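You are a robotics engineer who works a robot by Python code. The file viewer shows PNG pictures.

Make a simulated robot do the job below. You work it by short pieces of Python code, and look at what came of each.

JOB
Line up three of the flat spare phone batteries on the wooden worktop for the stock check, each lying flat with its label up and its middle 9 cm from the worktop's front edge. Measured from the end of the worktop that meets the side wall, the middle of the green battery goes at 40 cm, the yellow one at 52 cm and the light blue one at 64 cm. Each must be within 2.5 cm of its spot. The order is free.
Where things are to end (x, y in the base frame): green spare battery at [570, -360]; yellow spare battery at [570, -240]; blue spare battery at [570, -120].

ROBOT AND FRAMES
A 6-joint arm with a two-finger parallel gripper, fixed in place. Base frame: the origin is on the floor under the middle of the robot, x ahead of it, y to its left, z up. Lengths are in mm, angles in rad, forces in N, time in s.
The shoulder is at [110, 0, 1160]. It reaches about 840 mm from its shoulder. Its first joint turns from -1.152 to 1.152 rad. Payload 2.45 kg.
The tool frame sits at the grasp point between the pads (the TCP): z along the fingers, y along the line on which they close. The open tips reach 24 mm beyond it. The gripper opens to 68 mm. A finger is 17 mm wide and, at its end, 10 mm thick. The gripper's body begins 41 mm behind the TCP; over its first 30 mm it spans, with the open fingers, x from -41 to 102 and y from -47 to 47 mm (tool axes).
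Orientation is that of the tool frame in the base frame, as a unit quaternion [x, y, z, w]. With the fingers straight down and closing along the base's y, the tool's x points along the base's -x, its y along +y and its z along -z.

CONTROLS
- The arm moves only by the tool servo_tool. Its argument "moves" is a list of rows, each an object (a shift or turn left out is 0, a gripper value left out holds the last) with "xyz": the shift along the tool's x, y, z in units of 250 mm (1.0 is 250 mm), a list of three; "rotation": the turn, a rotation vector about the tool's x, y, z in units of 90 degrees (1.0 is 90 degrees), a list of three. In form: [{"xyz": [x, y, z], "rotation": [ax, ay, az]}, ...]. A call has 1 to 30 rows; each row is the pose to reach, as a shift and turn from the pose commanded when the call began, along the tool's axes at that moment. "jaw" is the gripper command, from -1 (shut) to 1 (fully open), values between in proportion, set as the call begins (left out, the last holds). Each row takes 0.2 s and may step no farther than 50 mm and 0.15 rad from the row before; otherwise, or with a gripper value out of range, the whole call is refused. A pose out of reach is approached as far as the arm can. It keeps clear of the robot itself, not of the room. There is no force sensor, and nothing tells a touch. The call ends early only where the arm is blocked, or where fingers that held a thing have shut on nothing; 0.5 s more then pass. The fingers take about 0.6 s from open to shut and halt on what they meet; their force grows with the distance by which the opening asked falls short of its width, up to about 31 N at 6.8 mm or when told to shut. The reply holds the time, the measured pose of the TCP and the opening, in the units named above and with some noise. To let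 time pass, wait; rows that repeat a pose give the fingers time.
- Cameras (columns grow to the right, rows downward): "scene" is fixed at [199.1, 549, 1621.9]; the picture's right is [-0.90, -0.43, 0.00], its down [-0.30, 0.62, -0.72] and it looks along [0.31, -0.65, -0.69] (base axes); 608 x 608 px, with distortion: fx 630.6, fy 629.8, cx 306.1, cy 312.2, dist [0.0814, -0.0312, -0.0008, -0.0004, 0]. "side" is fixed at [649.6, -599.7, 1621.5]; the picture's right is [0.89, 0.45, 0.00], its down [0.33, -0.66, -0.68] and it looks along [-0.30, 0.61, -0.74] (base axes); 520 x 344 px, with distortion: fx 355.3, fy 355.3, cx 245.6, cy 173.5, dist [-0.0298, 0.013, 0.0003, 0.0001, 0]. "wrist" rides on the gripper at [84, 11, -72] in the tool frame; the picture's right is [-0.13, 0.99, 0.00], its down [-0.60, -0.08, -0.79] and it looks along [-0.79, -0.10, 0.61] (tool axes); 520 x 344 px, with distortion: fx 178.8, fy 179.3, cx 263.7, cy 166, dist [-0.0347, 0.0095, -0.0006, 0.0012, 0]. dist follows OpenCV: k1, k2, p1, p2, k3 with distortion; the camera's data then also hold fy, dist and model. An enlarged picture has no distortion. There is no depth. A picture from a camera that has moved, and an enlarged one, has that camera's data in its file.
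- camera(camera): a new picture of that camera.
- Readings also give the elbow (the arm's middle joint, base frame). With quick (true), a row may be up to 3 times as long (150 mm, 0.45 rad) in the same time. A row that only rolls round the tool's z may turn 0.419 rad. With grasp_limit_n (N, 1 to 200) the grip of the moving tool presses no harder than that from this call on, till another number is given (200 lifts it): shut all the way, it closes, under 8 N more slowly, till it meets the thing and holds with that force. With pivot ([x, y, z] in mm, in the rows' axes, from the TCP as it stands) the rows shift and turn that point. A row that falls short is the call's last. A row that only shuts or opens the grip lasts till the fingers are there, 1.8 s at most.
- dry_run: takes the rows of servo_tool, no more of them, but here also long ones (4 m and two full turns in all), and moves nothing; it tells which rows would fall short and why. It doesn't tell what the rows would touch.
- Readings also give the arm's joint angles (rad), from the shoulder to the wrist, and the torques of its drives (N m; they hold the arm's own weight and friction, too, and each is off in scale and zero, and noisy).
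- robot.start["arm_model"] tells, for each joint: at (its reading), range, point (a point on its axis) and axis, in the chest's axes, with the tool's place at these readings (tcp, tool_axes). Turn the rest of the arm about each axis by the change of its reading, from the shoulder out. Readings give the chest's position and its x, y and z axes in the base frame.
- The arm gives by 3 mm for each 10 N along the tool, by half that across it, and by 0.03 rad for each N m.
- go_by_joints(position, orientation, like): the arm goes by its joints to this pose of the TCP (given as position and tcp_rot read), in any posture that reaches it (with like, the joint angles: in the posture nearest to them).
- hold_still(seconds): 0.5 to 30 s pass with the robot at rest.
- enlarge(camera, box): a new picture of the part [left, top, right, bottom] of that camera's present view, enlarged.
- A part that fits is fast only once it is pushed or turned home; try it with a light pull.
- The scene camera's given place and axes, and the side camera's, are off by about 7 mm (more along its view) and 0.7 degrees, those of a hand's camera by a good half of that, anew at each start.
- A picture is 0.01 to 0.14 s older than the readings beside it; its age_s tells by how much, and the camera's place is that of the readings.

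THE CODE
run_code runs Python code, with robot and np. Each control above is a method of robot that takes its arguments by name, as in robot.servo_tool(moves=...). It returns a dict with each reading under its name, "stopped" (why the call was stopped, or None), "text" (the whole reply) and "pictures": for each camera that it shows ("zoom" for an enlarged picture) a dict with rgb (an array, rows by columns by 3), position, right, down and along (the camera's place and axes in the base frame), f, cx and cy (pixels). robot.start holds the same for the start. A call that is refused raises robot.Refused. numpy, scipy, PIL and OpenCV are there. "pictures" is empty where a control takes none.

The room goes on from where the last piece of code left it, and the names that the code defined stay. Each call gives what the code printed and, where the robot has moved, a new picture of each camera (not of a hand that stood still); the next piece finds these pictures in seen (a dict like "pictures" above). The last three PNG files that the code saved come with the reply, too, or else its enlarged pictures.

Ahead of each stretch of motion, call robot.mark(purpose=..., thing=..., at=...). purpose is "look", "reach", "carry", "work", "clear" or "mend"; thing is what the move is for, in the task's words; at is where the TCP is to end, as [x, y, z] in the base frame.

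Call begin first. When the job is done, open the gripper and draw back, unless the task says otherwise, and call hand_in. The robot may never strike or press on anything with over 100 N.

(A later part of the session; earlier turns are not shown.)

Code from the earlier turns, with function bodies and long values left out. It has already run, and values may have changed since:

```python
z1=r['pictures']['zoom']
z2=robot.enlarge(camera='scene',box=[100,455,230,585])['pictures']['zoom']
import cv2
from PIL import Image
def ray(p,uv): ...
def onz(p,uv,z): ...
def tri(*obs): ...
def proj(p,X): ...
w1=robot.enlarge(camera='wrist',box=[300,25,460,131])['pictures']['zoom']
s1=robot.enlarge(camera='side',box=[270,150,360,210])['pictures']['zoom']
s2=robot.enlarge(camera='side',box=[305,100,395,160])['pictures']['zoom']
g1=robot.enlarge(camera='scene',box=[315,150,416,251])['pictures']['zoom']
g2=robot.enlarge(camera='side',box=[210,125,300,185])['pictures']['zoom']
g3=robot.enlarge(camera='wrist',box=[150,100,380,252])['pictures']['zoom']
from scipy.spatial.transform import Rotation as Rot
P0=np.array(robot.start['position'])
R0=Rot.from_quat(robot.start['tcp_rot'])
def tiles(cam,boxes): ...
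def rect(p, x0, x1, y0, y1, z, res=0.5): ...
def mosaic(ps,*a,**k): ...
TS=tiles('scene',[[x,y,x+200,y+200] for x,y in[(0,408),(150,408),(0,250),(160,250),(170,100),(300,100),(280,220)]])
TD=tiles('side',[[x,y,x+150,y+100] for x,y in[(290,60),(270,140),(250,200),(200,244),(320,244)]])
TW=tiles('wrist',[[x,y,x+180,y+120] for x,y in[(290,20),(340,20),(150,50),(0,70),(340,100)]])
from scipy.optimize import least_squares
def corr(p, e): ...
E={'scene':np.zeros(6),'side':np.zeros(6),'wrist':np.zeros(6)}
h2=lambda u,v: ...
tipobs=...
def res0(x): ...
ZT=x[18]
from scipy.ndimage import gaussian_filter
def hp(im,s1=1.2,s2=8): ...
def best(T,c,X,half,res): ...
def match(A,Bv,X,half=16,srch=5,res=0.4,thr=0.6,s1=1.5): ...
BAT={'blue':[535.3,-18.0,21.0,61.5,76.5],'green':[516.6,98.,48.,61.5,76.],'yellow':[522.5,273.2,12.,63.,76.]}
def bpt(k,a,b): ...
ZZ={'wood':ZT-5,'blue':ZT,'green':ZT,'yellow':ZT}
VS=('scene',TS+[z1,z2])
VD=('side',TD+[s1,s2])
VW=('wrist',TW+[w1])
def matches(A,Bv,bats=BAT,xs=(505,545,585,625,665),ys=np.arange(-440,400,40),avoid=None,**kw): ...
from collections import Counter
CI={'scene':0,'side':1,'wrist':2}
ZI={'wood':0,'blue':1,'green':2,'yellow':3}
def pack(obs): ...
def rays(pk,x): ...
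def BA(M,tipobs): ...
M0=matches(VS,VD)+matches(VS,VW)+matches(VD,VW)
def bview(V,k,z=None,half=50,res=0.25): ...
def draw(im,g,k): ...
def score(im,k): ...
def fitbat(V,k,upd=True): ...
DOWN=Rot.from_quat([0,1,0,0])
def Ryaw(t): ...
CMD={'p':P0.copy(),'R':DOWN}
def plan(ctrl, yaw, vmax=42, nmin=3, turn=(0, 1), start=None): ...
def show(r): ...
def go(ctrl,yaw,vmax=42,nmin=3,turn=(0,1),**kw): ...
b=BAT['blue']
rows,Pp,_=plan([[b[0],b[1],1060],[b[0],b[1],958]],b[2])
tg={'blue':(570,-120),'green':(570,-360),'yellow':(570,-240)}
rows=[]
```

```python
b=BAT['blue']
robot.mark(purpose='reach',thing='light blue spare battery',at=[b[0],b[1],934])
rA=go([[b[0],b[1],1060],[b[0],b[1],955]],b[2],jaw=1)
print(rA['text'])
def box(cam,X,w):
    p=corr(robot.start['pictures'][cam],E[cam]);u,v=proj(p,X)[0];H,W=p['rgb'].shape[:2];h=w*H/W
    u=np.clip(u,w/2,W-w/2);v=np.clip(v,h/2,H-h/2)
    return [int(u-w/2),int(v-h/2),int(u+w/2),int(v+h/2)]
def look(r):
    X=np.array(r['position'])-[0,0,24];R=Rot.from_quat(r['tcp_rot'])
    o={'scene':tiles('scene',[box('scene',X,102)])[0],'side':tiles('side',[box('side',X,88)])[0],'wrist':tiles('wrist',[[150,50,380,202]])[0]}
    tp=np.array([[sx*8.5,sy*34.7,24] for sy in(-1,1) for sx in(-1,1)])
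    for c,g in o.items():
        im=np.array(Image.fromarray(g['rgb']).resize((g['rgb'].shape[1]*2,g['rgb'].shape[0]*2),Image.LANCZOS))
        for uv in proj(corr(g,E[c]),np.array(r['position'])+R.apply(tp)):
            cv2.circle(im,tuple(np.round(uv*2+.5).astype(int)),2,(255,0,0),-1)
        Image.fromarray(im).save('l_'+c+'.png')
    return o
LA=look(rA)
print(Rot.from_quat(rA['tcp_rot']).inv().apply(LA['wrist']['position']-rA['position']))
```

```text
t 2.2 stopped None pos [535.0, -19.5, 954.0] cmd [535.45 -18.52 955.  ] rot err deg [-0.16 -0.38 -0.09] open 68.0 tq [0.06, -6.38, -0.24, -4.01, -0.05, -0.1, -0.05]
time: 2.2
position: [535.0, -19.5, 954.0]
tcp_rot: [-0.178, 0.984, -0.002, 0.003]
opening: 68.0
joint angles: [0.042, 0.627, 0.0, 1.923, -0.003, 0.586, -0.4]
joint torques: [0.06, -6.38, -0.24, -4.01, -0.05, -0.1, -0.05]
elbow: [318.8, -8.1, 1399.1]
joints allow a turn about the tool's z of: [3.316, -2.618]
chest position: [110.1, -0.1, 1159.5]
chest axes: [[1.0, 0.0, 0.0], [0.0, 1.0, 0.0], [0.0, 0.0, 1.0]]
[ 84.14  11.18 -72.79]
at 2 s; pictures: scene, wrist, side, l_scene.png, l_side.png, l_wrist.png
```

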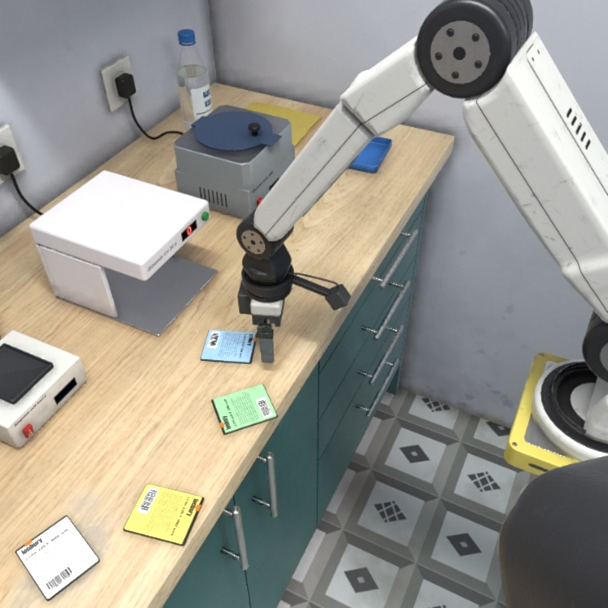

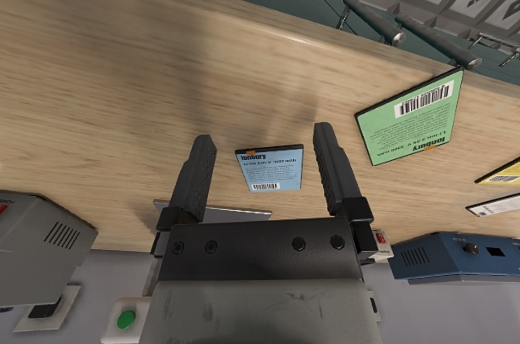

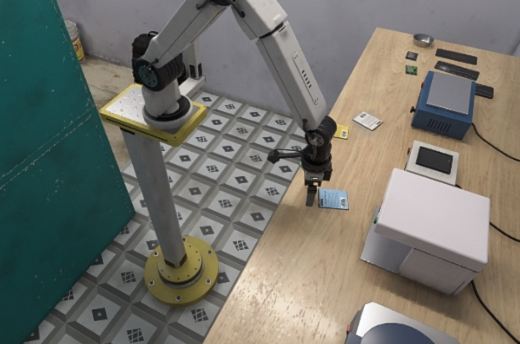

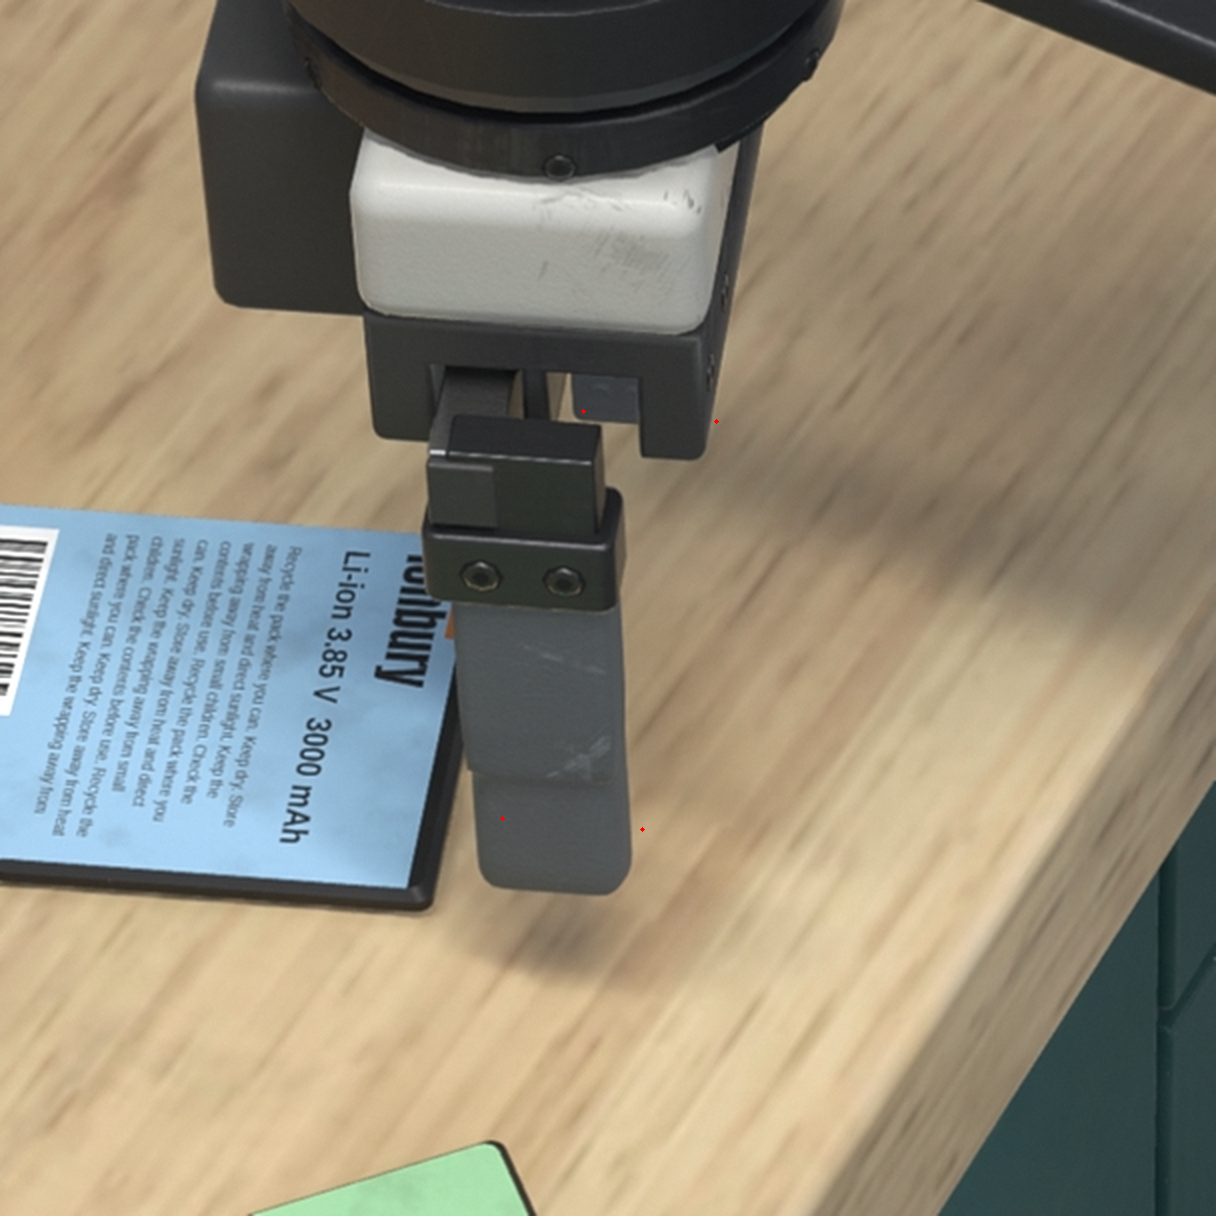

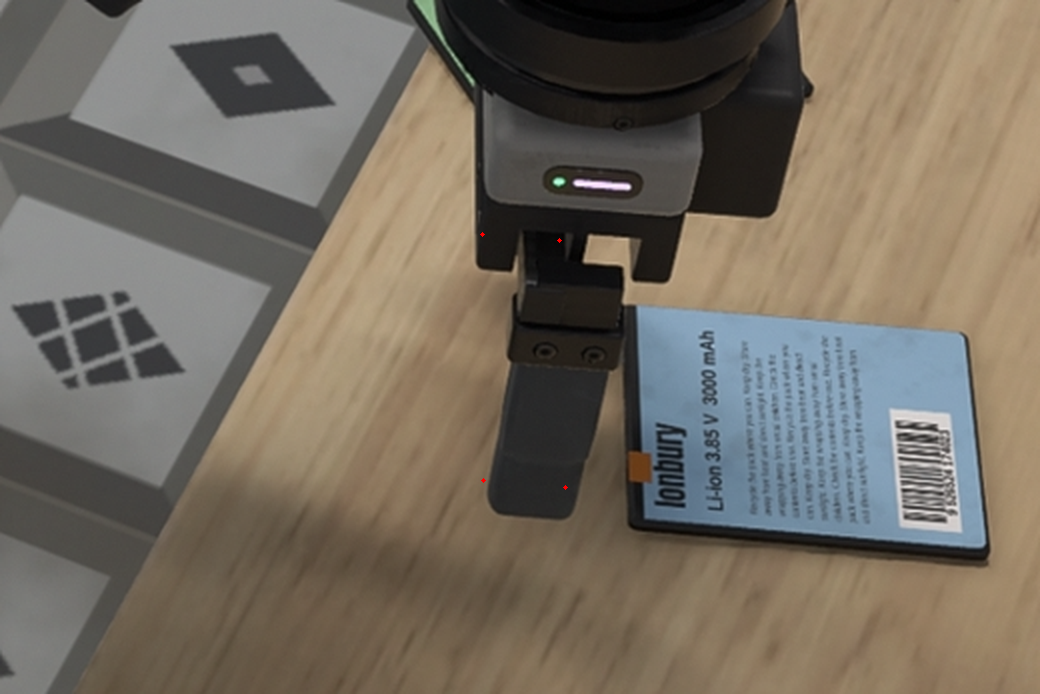

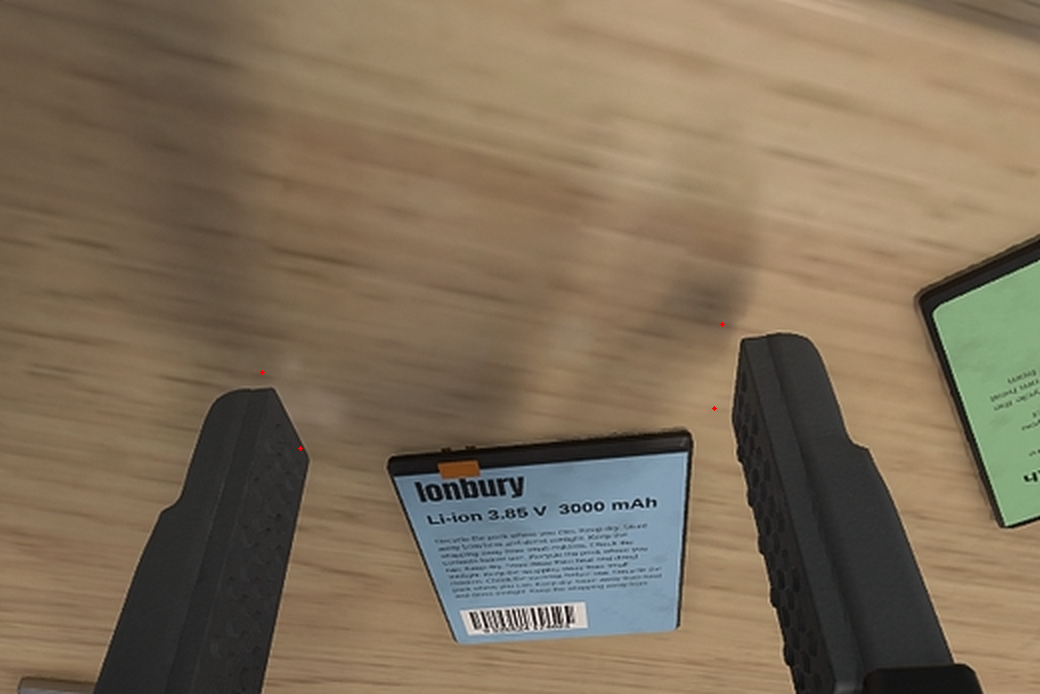

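```python
def Aof(p): return np.stack([p['right'],p['down'],p['along']],1).astype(float)
RA=Rot.from_quat(rA['tcp_rot']);PA=np.array(rA['position'])
for p,P,R in((TW[0],P0,R0),(LA['wrist'],PA,RA),(seen['wrist'],PA,RA),(rA['pictures'].get('wrist',seen['wrist']),PA,RA)):
    print(p['position'],R.inv().apply(p['position']-P),np.degrees((R.inv()*Rot.from_matrix(Aof(p))).as_rotvec()))
TWA=tiles('wrist',[[340,50,520,170],[150,10,380,162],[0,40,230,192],[215,130,325,203],[420,150,520,216]])
TSA=tiles('scene',[[175,300,277,402]]);TDA=tiles('side',[[290,170,378,228]])
BAT['blue'][:2]=bpt('blue',55,0)
VSA=('scene',TSA);VDA=('side',TDA);VWA=('wrist',TWA)
fitbat(VDA,'blue');fitbat(VDA,'blue');fitbat(VSA,'blue',False);fitbat(VWA,'blue',False);fitbat(VWA,'green',False)
Image.fromarray(np.hstack([draw(*bview(V,k),k) for V,k in((VSA,'blue'),(VDA,'blue'),(VWA,'blue'),(VWA,'green'))])).save('b.png')
am=robot.start['arm_model']
def fk(r):
    q=np.array(r['joint angles'])-am['at'];p=np.array(am['tcp']);A=np.array(am['tool_axes'])
    for i in range(6,-1,-1):
        Rr=Rot.from_rotvec(np.array(am['axis'][i])*q[i]);p=Rr.apply(p-am['point'][i])+am['point'][i];A=Rr.apply(A)
    return p+r['chest position'],A
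print(fk(robot.start)[0],fk(rA)[0])
```

```text
[ 361.1 -123.8 1192.7] [ 84.82   9.16 -70.26] [-38.88 -44.3   89.83]
[ 451.8  -38.3 1026.3] [ 84.14  11.18 -72.79] [-38.91 -44.19  89.81]
[ 451.8  -38.3 1026.3] [ 84.14  11.18 -72.79] [-38.91 -44.19  89.81]
[ 451.8  -38.3 1026.3] [ 84.14  11.18 -72.79] [-38.91 -44.19  89.81]
blue side [595.89   5.4   20.56] label 59.99 72.24
blue side [595.88   5.42  20.39] label 60.18 72.24
blue scene [595.23   5.74  20.55] label 60.18 72.25
blue wrist [602.3    8.94  20.21] label 61.38 73.25
green wrist [518.59  99.83  48.18] label 61.5 74.0
[ 445.58 -132.99 1121.45] [535.02 -18.31 953.29]
at 2 s; pictures: b.png
```

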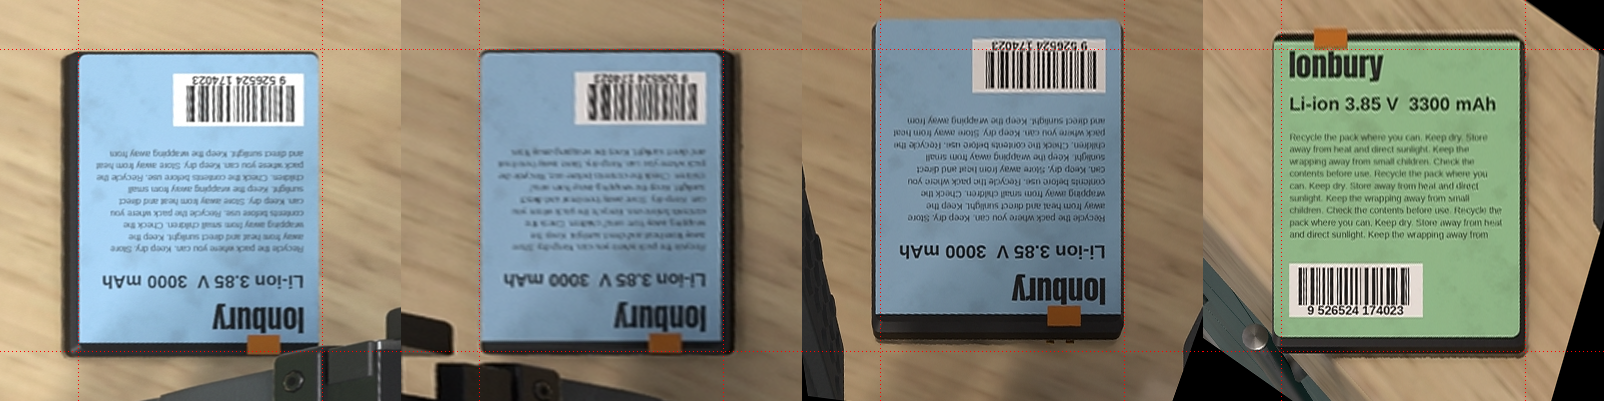

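```python
corr_fixed=corr
HE0=RA.inv()*Rot.from_matrix(Aof(LA['wrist']))
HE={'t':np.array([85.5,12.2,-66.2]),'R':HE0*Rot.from_rotvec(E['wrist'][3:])}
STOP=[]
def addstop(r,wt):
    P=np.array(r['position']);R=Rot.from_quat(r['tcp_rot']);STOP.append({'Pm':(P+fk(r)[0]+[.3,0,.5])/2,'Rm':R,'P':P,'R':R})
    for t in wt:t['stop']=len(STOP)-1
addstop(robot.start,TW+[w1,g3]);addstop(rA,TWA+[LA['wrist']])
def corr(p,e):
    if 'stop' not in p: return corr_fixed(p,e)
    S=STOP[p['stop']];q=dict(p);q['position']=S['P']+S['R'].apply(HE['t']);q['right'],q['down'],q['along']=(S['R']*HE['R']).as_matrix().T;return q
GF=[(c,p,uv,'tip',np.sign(t[0]),t[1],0) for c,p,uv,t,_,_ in tipobs]
GF+=[('scene',LA['scene'],h2(573,419),'tip',-1,-1,1),
('scene',g1,h2(411,615),'bolt',-1,1,0),('scene',g1,h2(498,638),'bolt',1,1,0),('scene',LA['scene'],h2(481,576),'bolt',-1,1,1),('scene',LA['scene'],h2(564,580),'bolt',1,1,1),
('side',g2,h2(430,382),'bolt',1,-1,0),('side',g2,h2(483,401),'bolt',-1,-1,0),('side',LA['side'],h2(545,351),'bolt',1,-1,1),('side',LA['side'],h2(594,354),'bolt',-1,-1,1)]
def BA2(M):
    def pk(obs):
        return np.array([2+p['stop'] if c=='wrist' else CI[c] for c,p,uv in obs]),np.array([[(uv[0]-p['cx'])/p['f'],(uv[1]-p['cy'])/p['f'],1] for c,p,uv in obs])
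    pa=pk([m[0] for k,m in M]);pb=pk([m[1] for k,m in M]);pg=pk([g[:3] for g in GF]);zi=np.array([ZI[k] for k,m in M]);n=len(STOP)
    def f(x,raw=False):
        O=[];A=[];TP=[]
        for i,c in enumerate(('scene','side')):
            q=corr_fixed(robot.start['pictures'][c],x[6*i:6*i+6]);O.append(q['position']);A.append(Aof(q))
        for i,S in enumerate(STOP):
            e=x[27+6*i:33+6*i];P=S['Pm']+e[:3];R=Rot.from_rotvec(e[3:])*S['Rm'];TP.append((P,R))
            O.append(P+R.apply(x[12:15]));A.append((R*HE0*Rot.from_rotvec(x[15:18])).as_matrix())
        O=np.array(O);A=np.array(A)
        def ry(p):
            d=np.einsum('nij,nj->ni',A[p[0]],p[1]);return O[p[0]],d/np.linalg.norm(d,axis=1)[:,None]
        z=x[18:22][zi];Q=[]
        for p in(pa,pb):
            o,d=ry(p);Q.append((o+d*((z-o[:,2])/d[:,2])[:,None])[:,:2])
        r1=Q[0]-Q[1];o,d=ry(pg)
        X=np.array([TP[s][0]+TP[s][1].apply([sx*x[23],sy*x[22],24] if kind=='tip' else [sx*x[24],sy*x[25],x[26]]) for _,_,_,kind,sx,sy,s in GF])-o
        r2=X-d*(X*d).sum(1)[:,None]
        if raw: return r1,r2,TP
        sg=np.array([4,4,12,.008,.008,.008])
        return np.r_[r1.ravel()/0.25,r2.ravel()/0.25,x[:12]/np.r_[sg,sg],(x[12:15]-[84,11,-72])/4,x[15:18]/.005,(x[22]-34)/0.6,(x[23]-8.5)/0.5,x[27:]/np.tile([.6,.6,.6,.002,.002,.002],n)]
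    x0=np.r_[E['scene'],E['side'],HE['t'],(HE0.inv()*HE['R']).as_rotvec(),[ZZ[k] for k in ZI],34,8.5,5,47,-25,np.zeros(6*n)]
    s=least_squares(f,x0,x_scale=np.r_[np.tile([1,1,1,.002,.002,.002],3),np.ones(9),np.tile([1,1,1,.002,.002,.002],n)],loss='soft_l1',f_scale=2)
    x=s.x;sd=np.sqrt(np.diag(np.linalg.inv(s.jac.T@s.jac)))
    for i,c in enumerate(('scene','side')): E[c]=x[6*i:6*i+6].copy();print(c,E[c][:3],np.degrees(E[c][3:]))
    HE['t']=x[12:15].copy();HE['R']=HE0*Rot.from_rotvec(x[15:18]);print('HE',HE['t'],np.degrees(x[15:18]))
    for k,i in ZI.items(): ZZ[k]=x[18+i]
    r1,r2,TP=f(x,True)
    for i,(S,(P,R)) in enumerate(zip(STOP,TP)): S['P'],S['R']=P,R;print('stop',P,x[27+6*i:30+6*i],np.degrees(x[30+6*i:33+6*i]),'tip above wood',P[2]-24-x[18])
    print(x[18:27],sd[18:27],'med',np.median(np.abs(r1),0));print(np.linalg.norm(r2,axis=1))
BA2(M0)
def mA():
    av=[b[:2] for b in BAT.values()]+[[535,-18],[605,365]]
    return matches(VS,VWA,bats=['green','yellow'],xs=(505,530,555,580),ys=np.arange(-260,240,25),avoid=av)+matches(VSA,VWA,bats=['blue'],xs=())+matches(VDA,VWA,bats=['blue'],xs=())+matches(VSA,VDA,bats=['blue'],xs=())
MA=mA();print(Counter(k for k,m in MA));BA2(M0+MA)
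MA=mA();M0=[m for m in M0];BA2(M0+MA)
fitbat(VSA,'blue');fitbat(VDA,'blue',False);fitbat(VWA,'blue',False);fitbat(VS,'green');fitbat(VWA,'green',False);fitbat(VS,'yellow')
```

```text
scene [ 2.31 -0.33 29.68] [-0.44 -0.47 -0.15]
side [-2.38 -1.49 -3.62] [-0.15 -0.04 -0.21]
HE [ 85.19  12.24 -65.94] [-0.25 -0.01  0.14]
stop [ 446.09 -133.15 1122.2 ] [ 0.05 -0.1  -0.18] [ 0.05 -0.04 -0.1 ] tip above wood 188.7074875812101
stop [535.19 -18.73 954.07] [0.03 0.17 0.18] [0.02 0.04 0.05] tip above wood 20.578816685038987
[909.49 913.58 913.56 913.64  34.77   8.43   4.78  48.37 -34.56] [0.64 0.63 0.63 0.64 0.19 0.12 0.09 0.49 0.5 ] med [0.06 0.06]
[0.46 0.36 0.19 0.29 0.22 0.24 0.1  0.17 0.08 0.06 0.1  0.18 0.07 0.1
 0.11 0.16]
Counter({'blue': 12, 'wood': 8, 'green': 6})
scene [ 3.35 -0.5  31.74] [-0.46 -0.54 -0.2 ]
side [-1.44 -1.5  -1.89] [-0.17 -0.09 -0.26]
HE [ 84.12  11.74 -66.23] [0.2  0.08 0.11]
stop [ 446.11 -132.94 1121.95] [ 0.07  0.11 -0.43] [-0.03 -0.44 -0.11] tip above wood 188.54040799439963
stop [535.17 -18.95 954.32] [ 0.01 -0.05  0.43] [-0.04  0.84  0.04] tip above wood 20.9115911799164
[909.41 913.56 913.44 913.53  34.58   8.44   4.79  47.78 -33.75] [0.65 0.64 0.64 0.65 0.2  0.13 0.12 0.46 0.52] med [0.06 0.08]
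[0.57 0.36 0.21 0.44 0.26 0.22 0.15 0.25 0.56 0.6  0.75 0.57 0.3  0.34
 0.28 0.48]
scene [ 3.52 -0.61 32.58] [-0.47 -0.55 -0.21]
side [-1.19 -1.43 -0.98] [-0.16 -0.1  -0.27]
HE [ 83.95  11.61 -66.2 ] [0.26 0.11 0.13]
stop [ 446.16 -132.81 1121.87] [ 0.12  0.24 -0.5 ] [-0.06 -0.49 -0.11] tip above wood 188.35886381803743
stop [535.12 -19.07 954.4 ] [-0.04 -0.17  0.5 ] [-0.06  1.07  0.03] tip above wood 20.88298957069844
[909.51 913.7  913.54 913.64  34.53   8.45   4.79  47.65 -33.61] [0.67 0.66 0.66 0.67 0.2  0.13 0.13 0.48 0.54] med [0.07 0.09]
[0.6  0.36 0.19 0.45 0.27 0.22 0.18 0.36 0.64 0.71 0.9  0.73 0.37 0.41
 0.41 0.66]
blue scene [593.92   4.94  20.44] label 59.73 71.75
blue side [594.5    4.38  20.38] label 59.54 71.56
blue wrist [594.85   4.89  20.69] label 58.41 67.34
green scene [516.68  94.14  48.18] label 59.75 71.99
green wrist [516.28  93.68  47.83] label 60.26 70.19
yellow scene [522.42 266.42  11.07] label 59.75 71.5
at 2 s; pictures: none, as the robot has not moved
```

```python
BA2(M0)
fitbat(VSA,'blue');fitbat(VDA,'blue',False);fitbat(VWA,'blue',False);fitbat(VS,'green');fitbat(VWA,'green',False);fitbat(VS,'yellow')
MA=mA()
for k,m in MA:
    a,b=[onz(corr(p,E[c]),uv,ZZ[k])[:2] for c,p,uv in m];print(k,m[0][0],m[1][0],a,b-a)
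Image.fromarray(np.hstack([draw(*bview(V,k),k) for V,k in((VSA,'blue'),(VDA,'blue'),(VWA,'blue'),(VWA,'green'))])).save('b.png')
B=(470.,700.,-250.,320.,ZZ['wood'])
Image.fromarray(np.vstack([mosaic([corr(t,E[c]) for t in T],*B,res=0.5)[0] for c,T in (VS,VWA)])).save('top.png')
```

```text
scene [ 2.31 -0.33 29.68] [-0.44 -0.47 -0.15]
side [-2.38 -1.49 -3.62] [-0.15 -0.04 -0.21]
HE [ 85.19  12.24 -65.94] [-0.25 -0.01  0.14]
stop [ 446.09 -133.15 1122.2 ] [ 0.05 -0.1  -0.18] [ 0.05 -0.04 -0.1 ] tip above wood 188.7075232666242
stop [535.19 -18.73 954.07] [0.03 0.17 0.18] [0.02 0.04 0.05] tip above wood 20.578827114056708
[909.49 913.58 913.56 913.64  34.77   8.43   4.78  48.37 -34.56] [0.64 0.63 0.63 0.64 0.19 0.12 0.09 0.49 0.5 ] med [0.06 0.06]
[0.46 0.36 0.19 0.29 0.22 0.24 0.1  0.17 0.08 0.06 0.1  0.18 0.07 0.1
 0.11 0.16]
blue scene [594.32   4.94  20.35] label 59.96 72.0
blue side [594.9    4.57  20.47] label 59.65 71.93
blue wrist [598.36   6.18  20.35] label 59.25 71.15
green scene [516.95  94.63  48.18] label 60.0 72.16
green wrist [517.07  94.19  48.18] label 59.5 71.75
yellow scene [522.96 267.54  11.07] label 59.75 71.75
wood scene wrist [ 530. -110.] [-0.02  0.09]
wood scene wrist [530. 165.] [-0.23  0.21]
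wood scene wrist [ 555. -160.] [-0.01  0.06]
wood scene wrist [ 555. -135.] [-0.03 -0.03]
wood scene wrist [ 555. -110.] [-0.06  0.02]
wood scene wrist [ 580. -160.] [-0.01  0.13]
wood scene wrist [ 580. -135.] [-0.08  0.04]
wood scene wrist [ 580. -110.] [-0.09  0.02]
green scene wrist [513.31  71.06] [-0.08 -0.33]
green scene wrist [493.93  88.39] [ 0.05 -0.34]
green scene wrist [526.64  85.96] [-0.1  -0.36]
green scene wrist [507.27 103.3 ] [-0.01 -0.47]
green scene wrist [539.98 100.87] [-0.16 -0.56]
green scene wrist [520.6 118.2] [-0.09 -0.5 ]
blue side wrist [580.09 -14.2 ] [3.79 1.58]
blue side wrist [571.05  10.18] [3.78 1.54]
blue side wrist [598.84  -7.25] [3.72 1.57]
blue side wrist [589.8   17.13] [3.71 1.52]
blue side wrist [617.6   -0.29] [3.6  1.48]
blue scene side [580.09 -14.2 ] [ 0.44 -0.03]
blue scene side [571.05  10.18] [ 0.42 -0.03]
blue scene side [598.84  -7.25] [0.38 0.19]
blue scene side [589.8   17.13] [0.43 0.01]
blue scene side [617.6   -0.29] [ 0.47 -0.03]
blue scene side [608.55  24.09] [ 0.41 -0.01]
at 2 s; pictures: b.png, top.png
```

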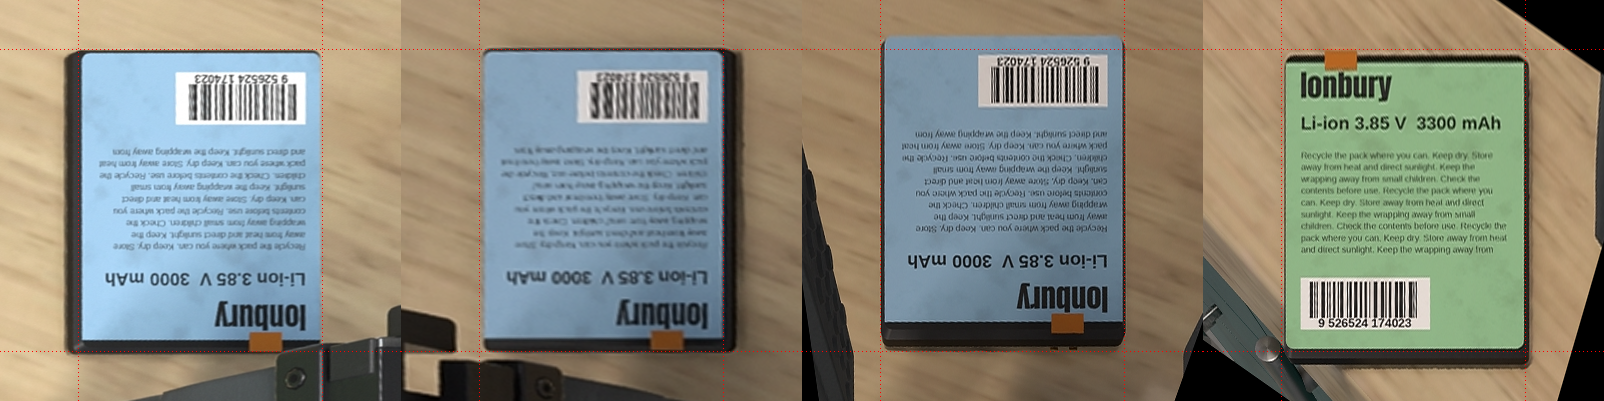

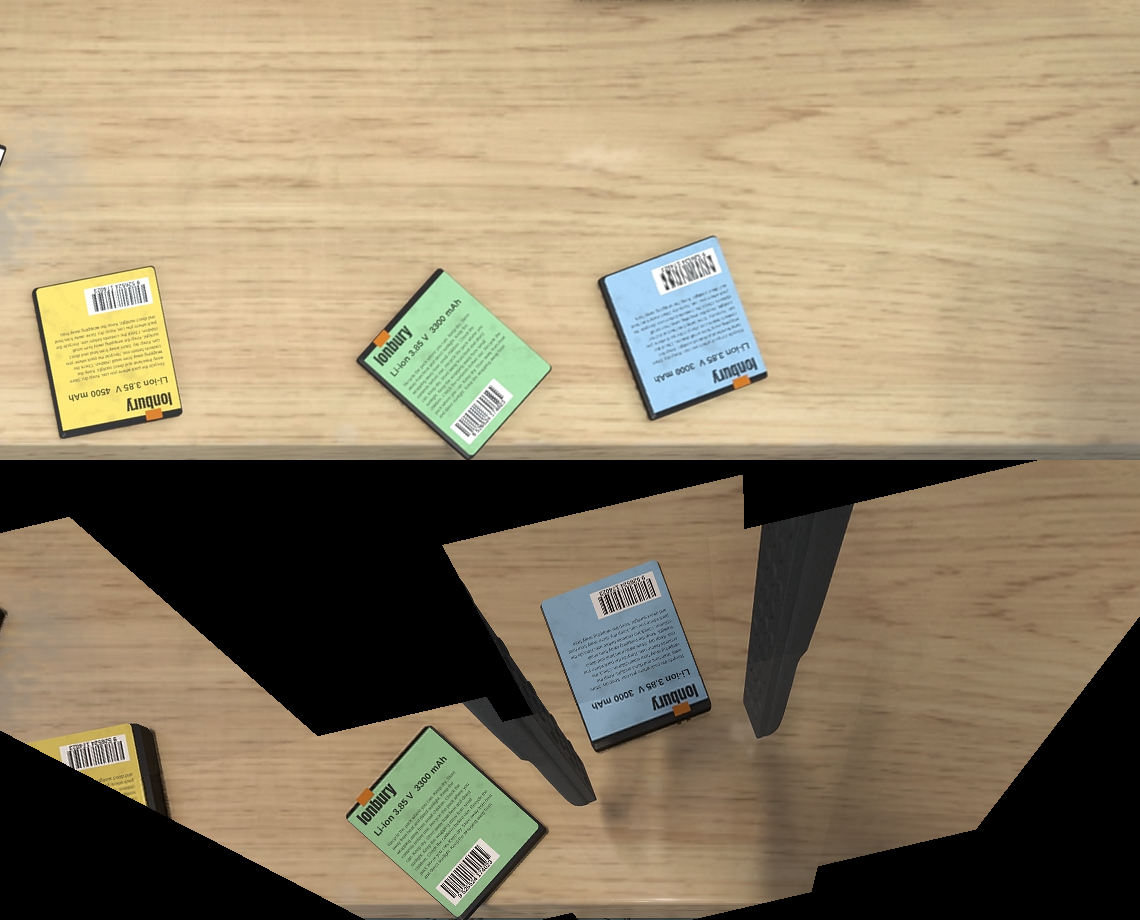

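```python
print([t['age_s'] for t in(TSA[0],TDA[0],TWA[3])])
MA=[m for m in MA if m[0]!='blue']
r=robot.hold_still(seconds=1.0);show(r)
TSB=tiles('scene',[[130,270,290,430]]);TDB=tiles('side',[[290,160,410,240]]);TWB=tiles('wrist',[[205,130,335,216]])
```

```text
[0.105, 0.099, 0.037]
t 3.4 stopped None pos [534.7, -19.6, 954.5] cmd [535.45 -18.52 955.  ] rot err deg [-0.16 -0.38 -0.09] open 68.0 tq [0.2, -6.36, -0.4, -4.63, -0.05, -0.05, 0.03]
at 3 s; pictures: scene, wrist, side, 045_zoom.png, 046_zoom.png, 047_zoom.png
```

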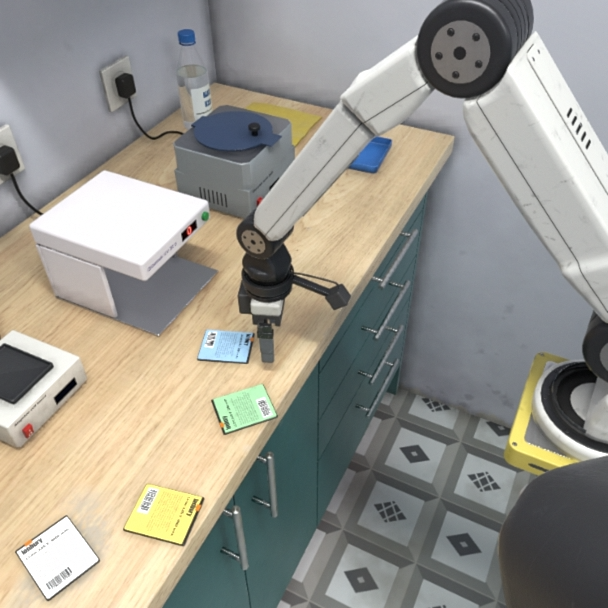

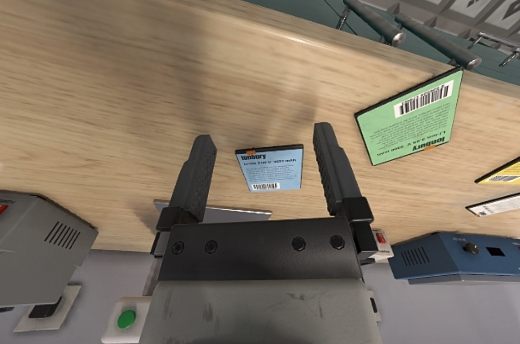

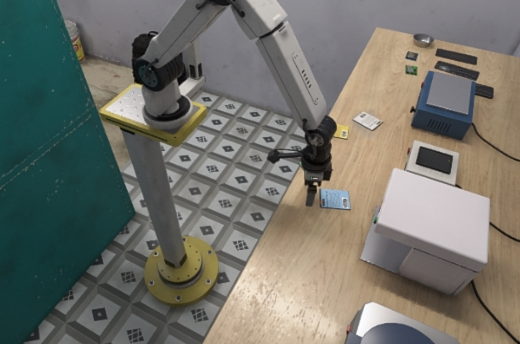

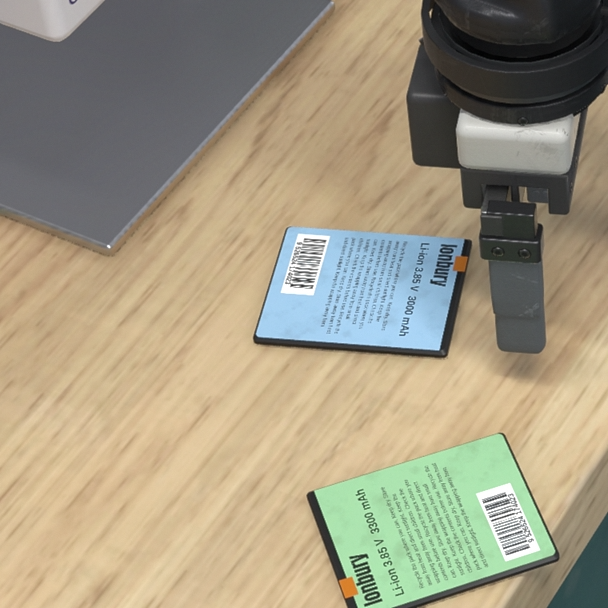

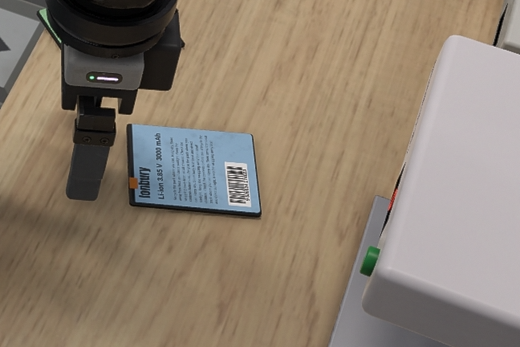

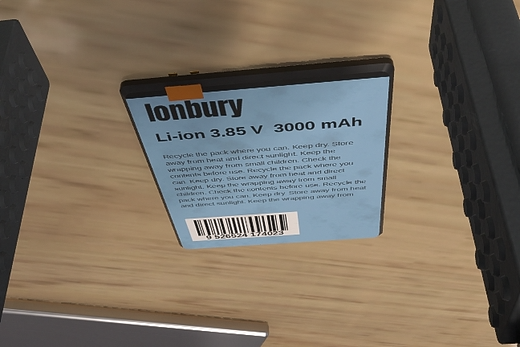

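```python
TWB[0]['stop']=1
VSB=('scene',TSB);VDB=('side',TDB);VWB=('wrist',TWB)
fitbat(VSB,'blue');fitbat(VDB,'blue',False);fitbat(VWB,'blue',False)
MB=matches(VSB,VWB,bats=['blue'],xs=())+matches(VDB,VWB,bats=['blue'],xs=())+matches(VSB,VDB,bats=['blue'],xs=())
BA2(M0+MA+MB)
fitbat(VSB,'blue');fitbat(VDB,'blue',False);fitbat(VWB,'blue');fitbat(VS,'green');fitbat(VWA,'green');fitbat(VS,'yellow');fitbat(VD,'yellow',False)
S0=corr(robot.start['pictures']['scene'],E['scene']);D0=corr(robot.start['pictures']['side'],E['side'])
print('white device top front corners',tri((S0,(208,201)),(D0,(376,222))),tri((S0,(141,268)),(D0,(394,168))))
print('edge',onz(D0,(270,222),ZZ['wood']),onz(D0,(377,28),ZZ['wood']),onz(S0,(453,135),ZZ['wood']))
```

```text
blue scene [598.55   6.65  20.35] label 60.0 72.13
blue side [598.88   6.01  20.19] label 59.67 72.03
blue wrist [598.1    6.12  20.52] label 59.42 70.97
scene [ 2.18 -0.2  29.62] [-0.44 -0.47 -0.14]
side [-2.67 -1.44 -3.6 ] [-0.15 -0.02 -0.21]
HE [ 85.28  12.34 -65.9 ] [-0.3  -0.04  0.14]
stop [ 446.1  -133.2  1122.13] [ 0.06 -0.16 -0.24] [ 0.07  0.   -0.08] tip above wood 188.6844712638681
stop [535.19 -18.68 954.14] [0.03 0.23 0.24] [ 0.04 -0.01  0.03] tip above wood 20.686277401901407
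[909.45 913.5  913.47 913.58  34.78   8.44   4.77  48.52 -34.65] [0.62 0.61 0.61 0.61 0.19 0.12 0.09 0.41 0.45] med [0.06 0.06]
[0.44 0.34 0.2  0.29 0.23 0.27 0.1  0.2  0.08 0.09 0.08 0.22 0.01 0.03
 0.19 0.12]
blue scene [598.71   6.57  20.35] label 60.0 72.0
blue side [598.82   6.08  20.35] label 59.75 71.89
blue wrist [598.58   6.39  20.35] label 59.5 71.38
green scene [517.    94.63  48.03] label 60.18 72.19
green wrist [517.27  94.55  48.03] label 59.75 71.99
yellow scene [523.15 267.51  10.88] label 59.89 71.89
yellow side [523.08 267.48  10.94] label 59.23 71.39
white device top front corners (array([ 699.28, -132.71, 1053.81]), [1.3, 1.3]) (array([ 701.36,   36.01, 1048.2 ]), [0.6, 0.6])
edge [ 479.5  -131.27  909.45] [ 482.13 1031.63  909.45] [ 482.73 -756.52  909.45]
at 3 s; pictures: none, as the robot has not moved
```

```python
OFF=np.array([.25,.15,.85]);ZG=ZZ['wood']+24+0.7
b=BAT['blue'];G=np.array([b[0],b[1],ZG])+OFF
robot.mark(purpose='reach',thing='light blue spare battery',at=G.tolist())
r=go([G+[-10,-3.7,22],G+[0,0,22],G],b[2],vmax=20)
LB=look(r)
```

```text
t 5.2 stopped None pos [599.2, 6.4, 933.4] cmd [598.83   6.54 935.  ] rot err deg [-0.16 -0.38  0.16] open 68.0 tq [0.27, -7.35, -0.2, -4.95, 0.01, -0.15, 0.0]
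at 5 s; pictures: scene, wrist, side, l_scene.png, l_side.png, l_wrist.png
```

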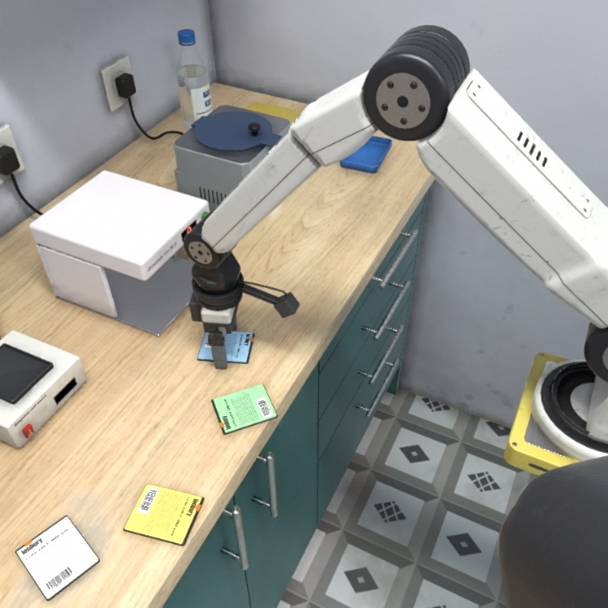

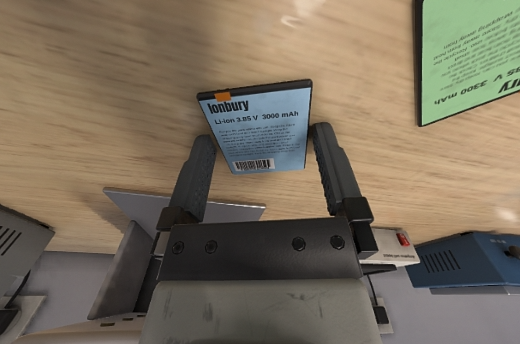

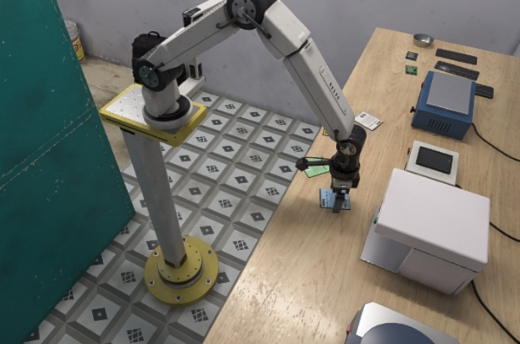

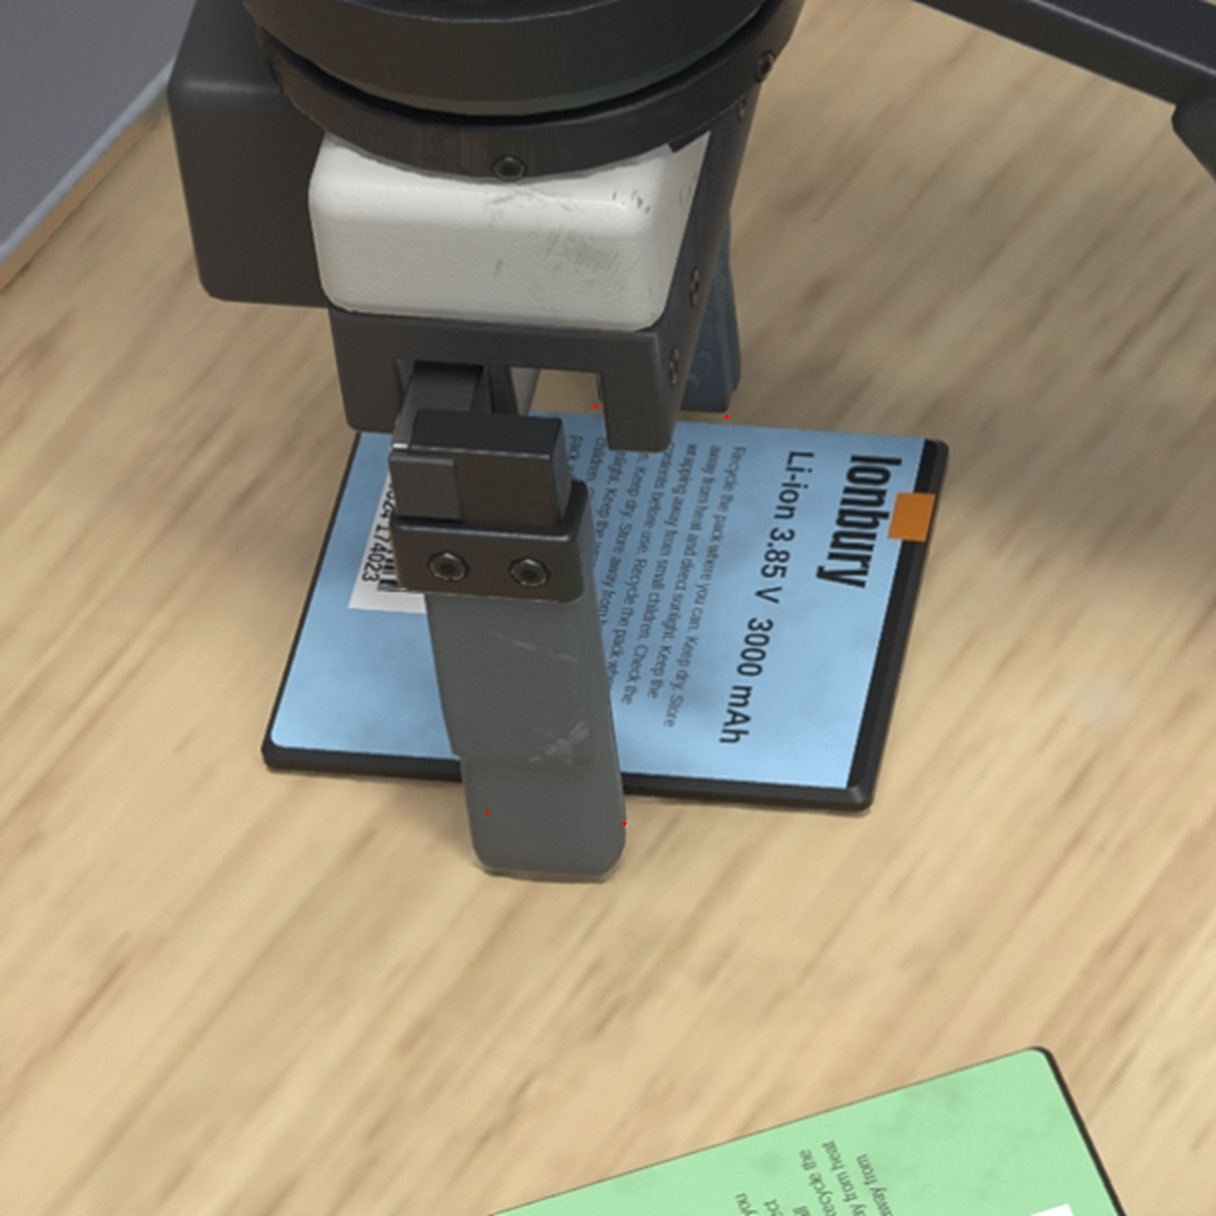

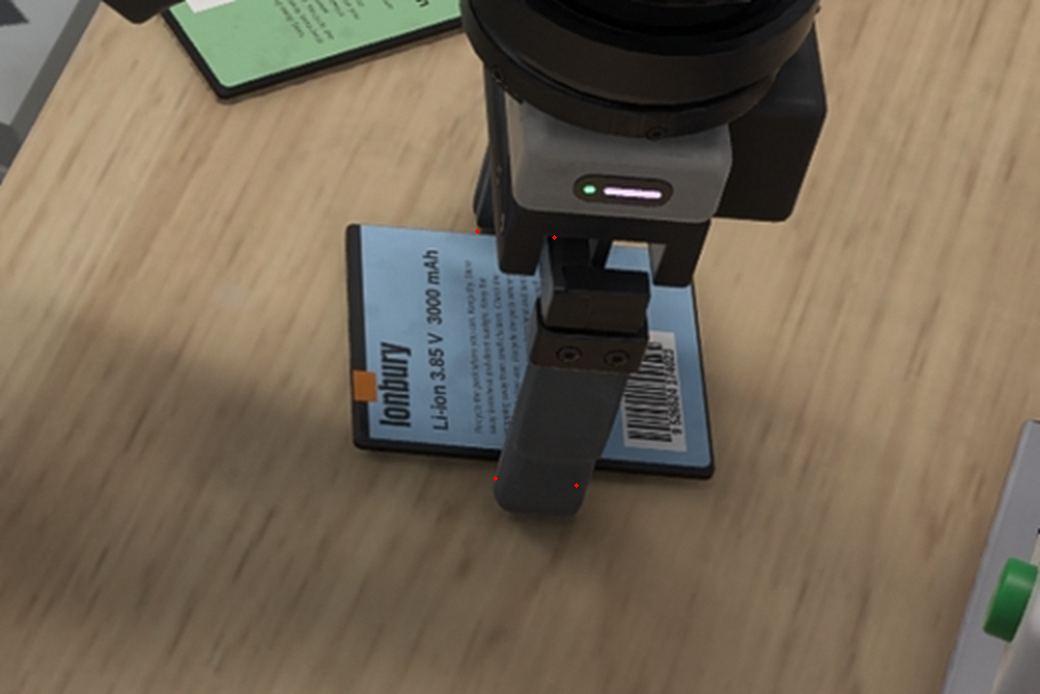

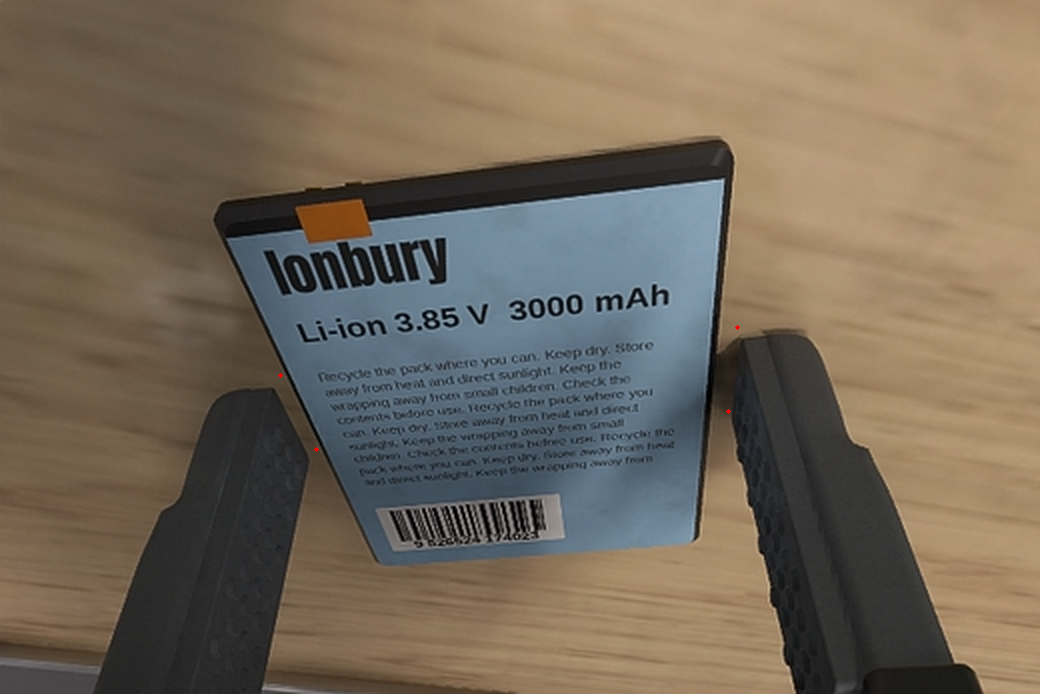

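```python
STILL=[{'xyz':[0,0,0],'rotation':[0,0,0]}]
def grip():
    r=robot.servo_tool(moves=STILL,jaw=-1,grasp_limit_n=18);show(r);return r
def carry(k,h,vmax=35):
    T=np.array([*tg[k],ZG])+OFF
    robot.mark(purpose='carry',thing=NAME[k],at=T.tolist())
    p=CMD['p'].copy()
    return go([p+[0,0,h*.7],p+[0,0,h*1.2],T+[0,0,h*1.2],T+[0,0,h*.7],T],0,vmax=vmax,turn=(.1,.85))
NAME={'blue':'light blue spare battery','green':'green spare battery','yellow':'yellow spare battery'}
r=grip()
if 55<r['opening']<64:
    r=carry('blue',30,vmax=26)
L=look(r)
```

```text
t 6.0 stopped None pos [599.2, 6.3, 933.4] cmd [598.83   6.54 935.  ] rot err deg [-0.16 -0.38  0.16] open 61.2 tq [0.3, -7.37, -0.28, -4.86, -0.02, -0.09, 0.0]
t 8.4 stopped None pos [570.7, -120.7, 934.4] cmd [ 570.25 -119.85  935.  ] rot err deg [ 0.   -0.23  0.11] open 61.2 tq [0.18, -7.41, -0.38, -4.97, -0.06, -0.13, 0.02]
at 8 s; pictures: scene, wrist, side, l_scene.png, l_side.png, l_wrist.png
```

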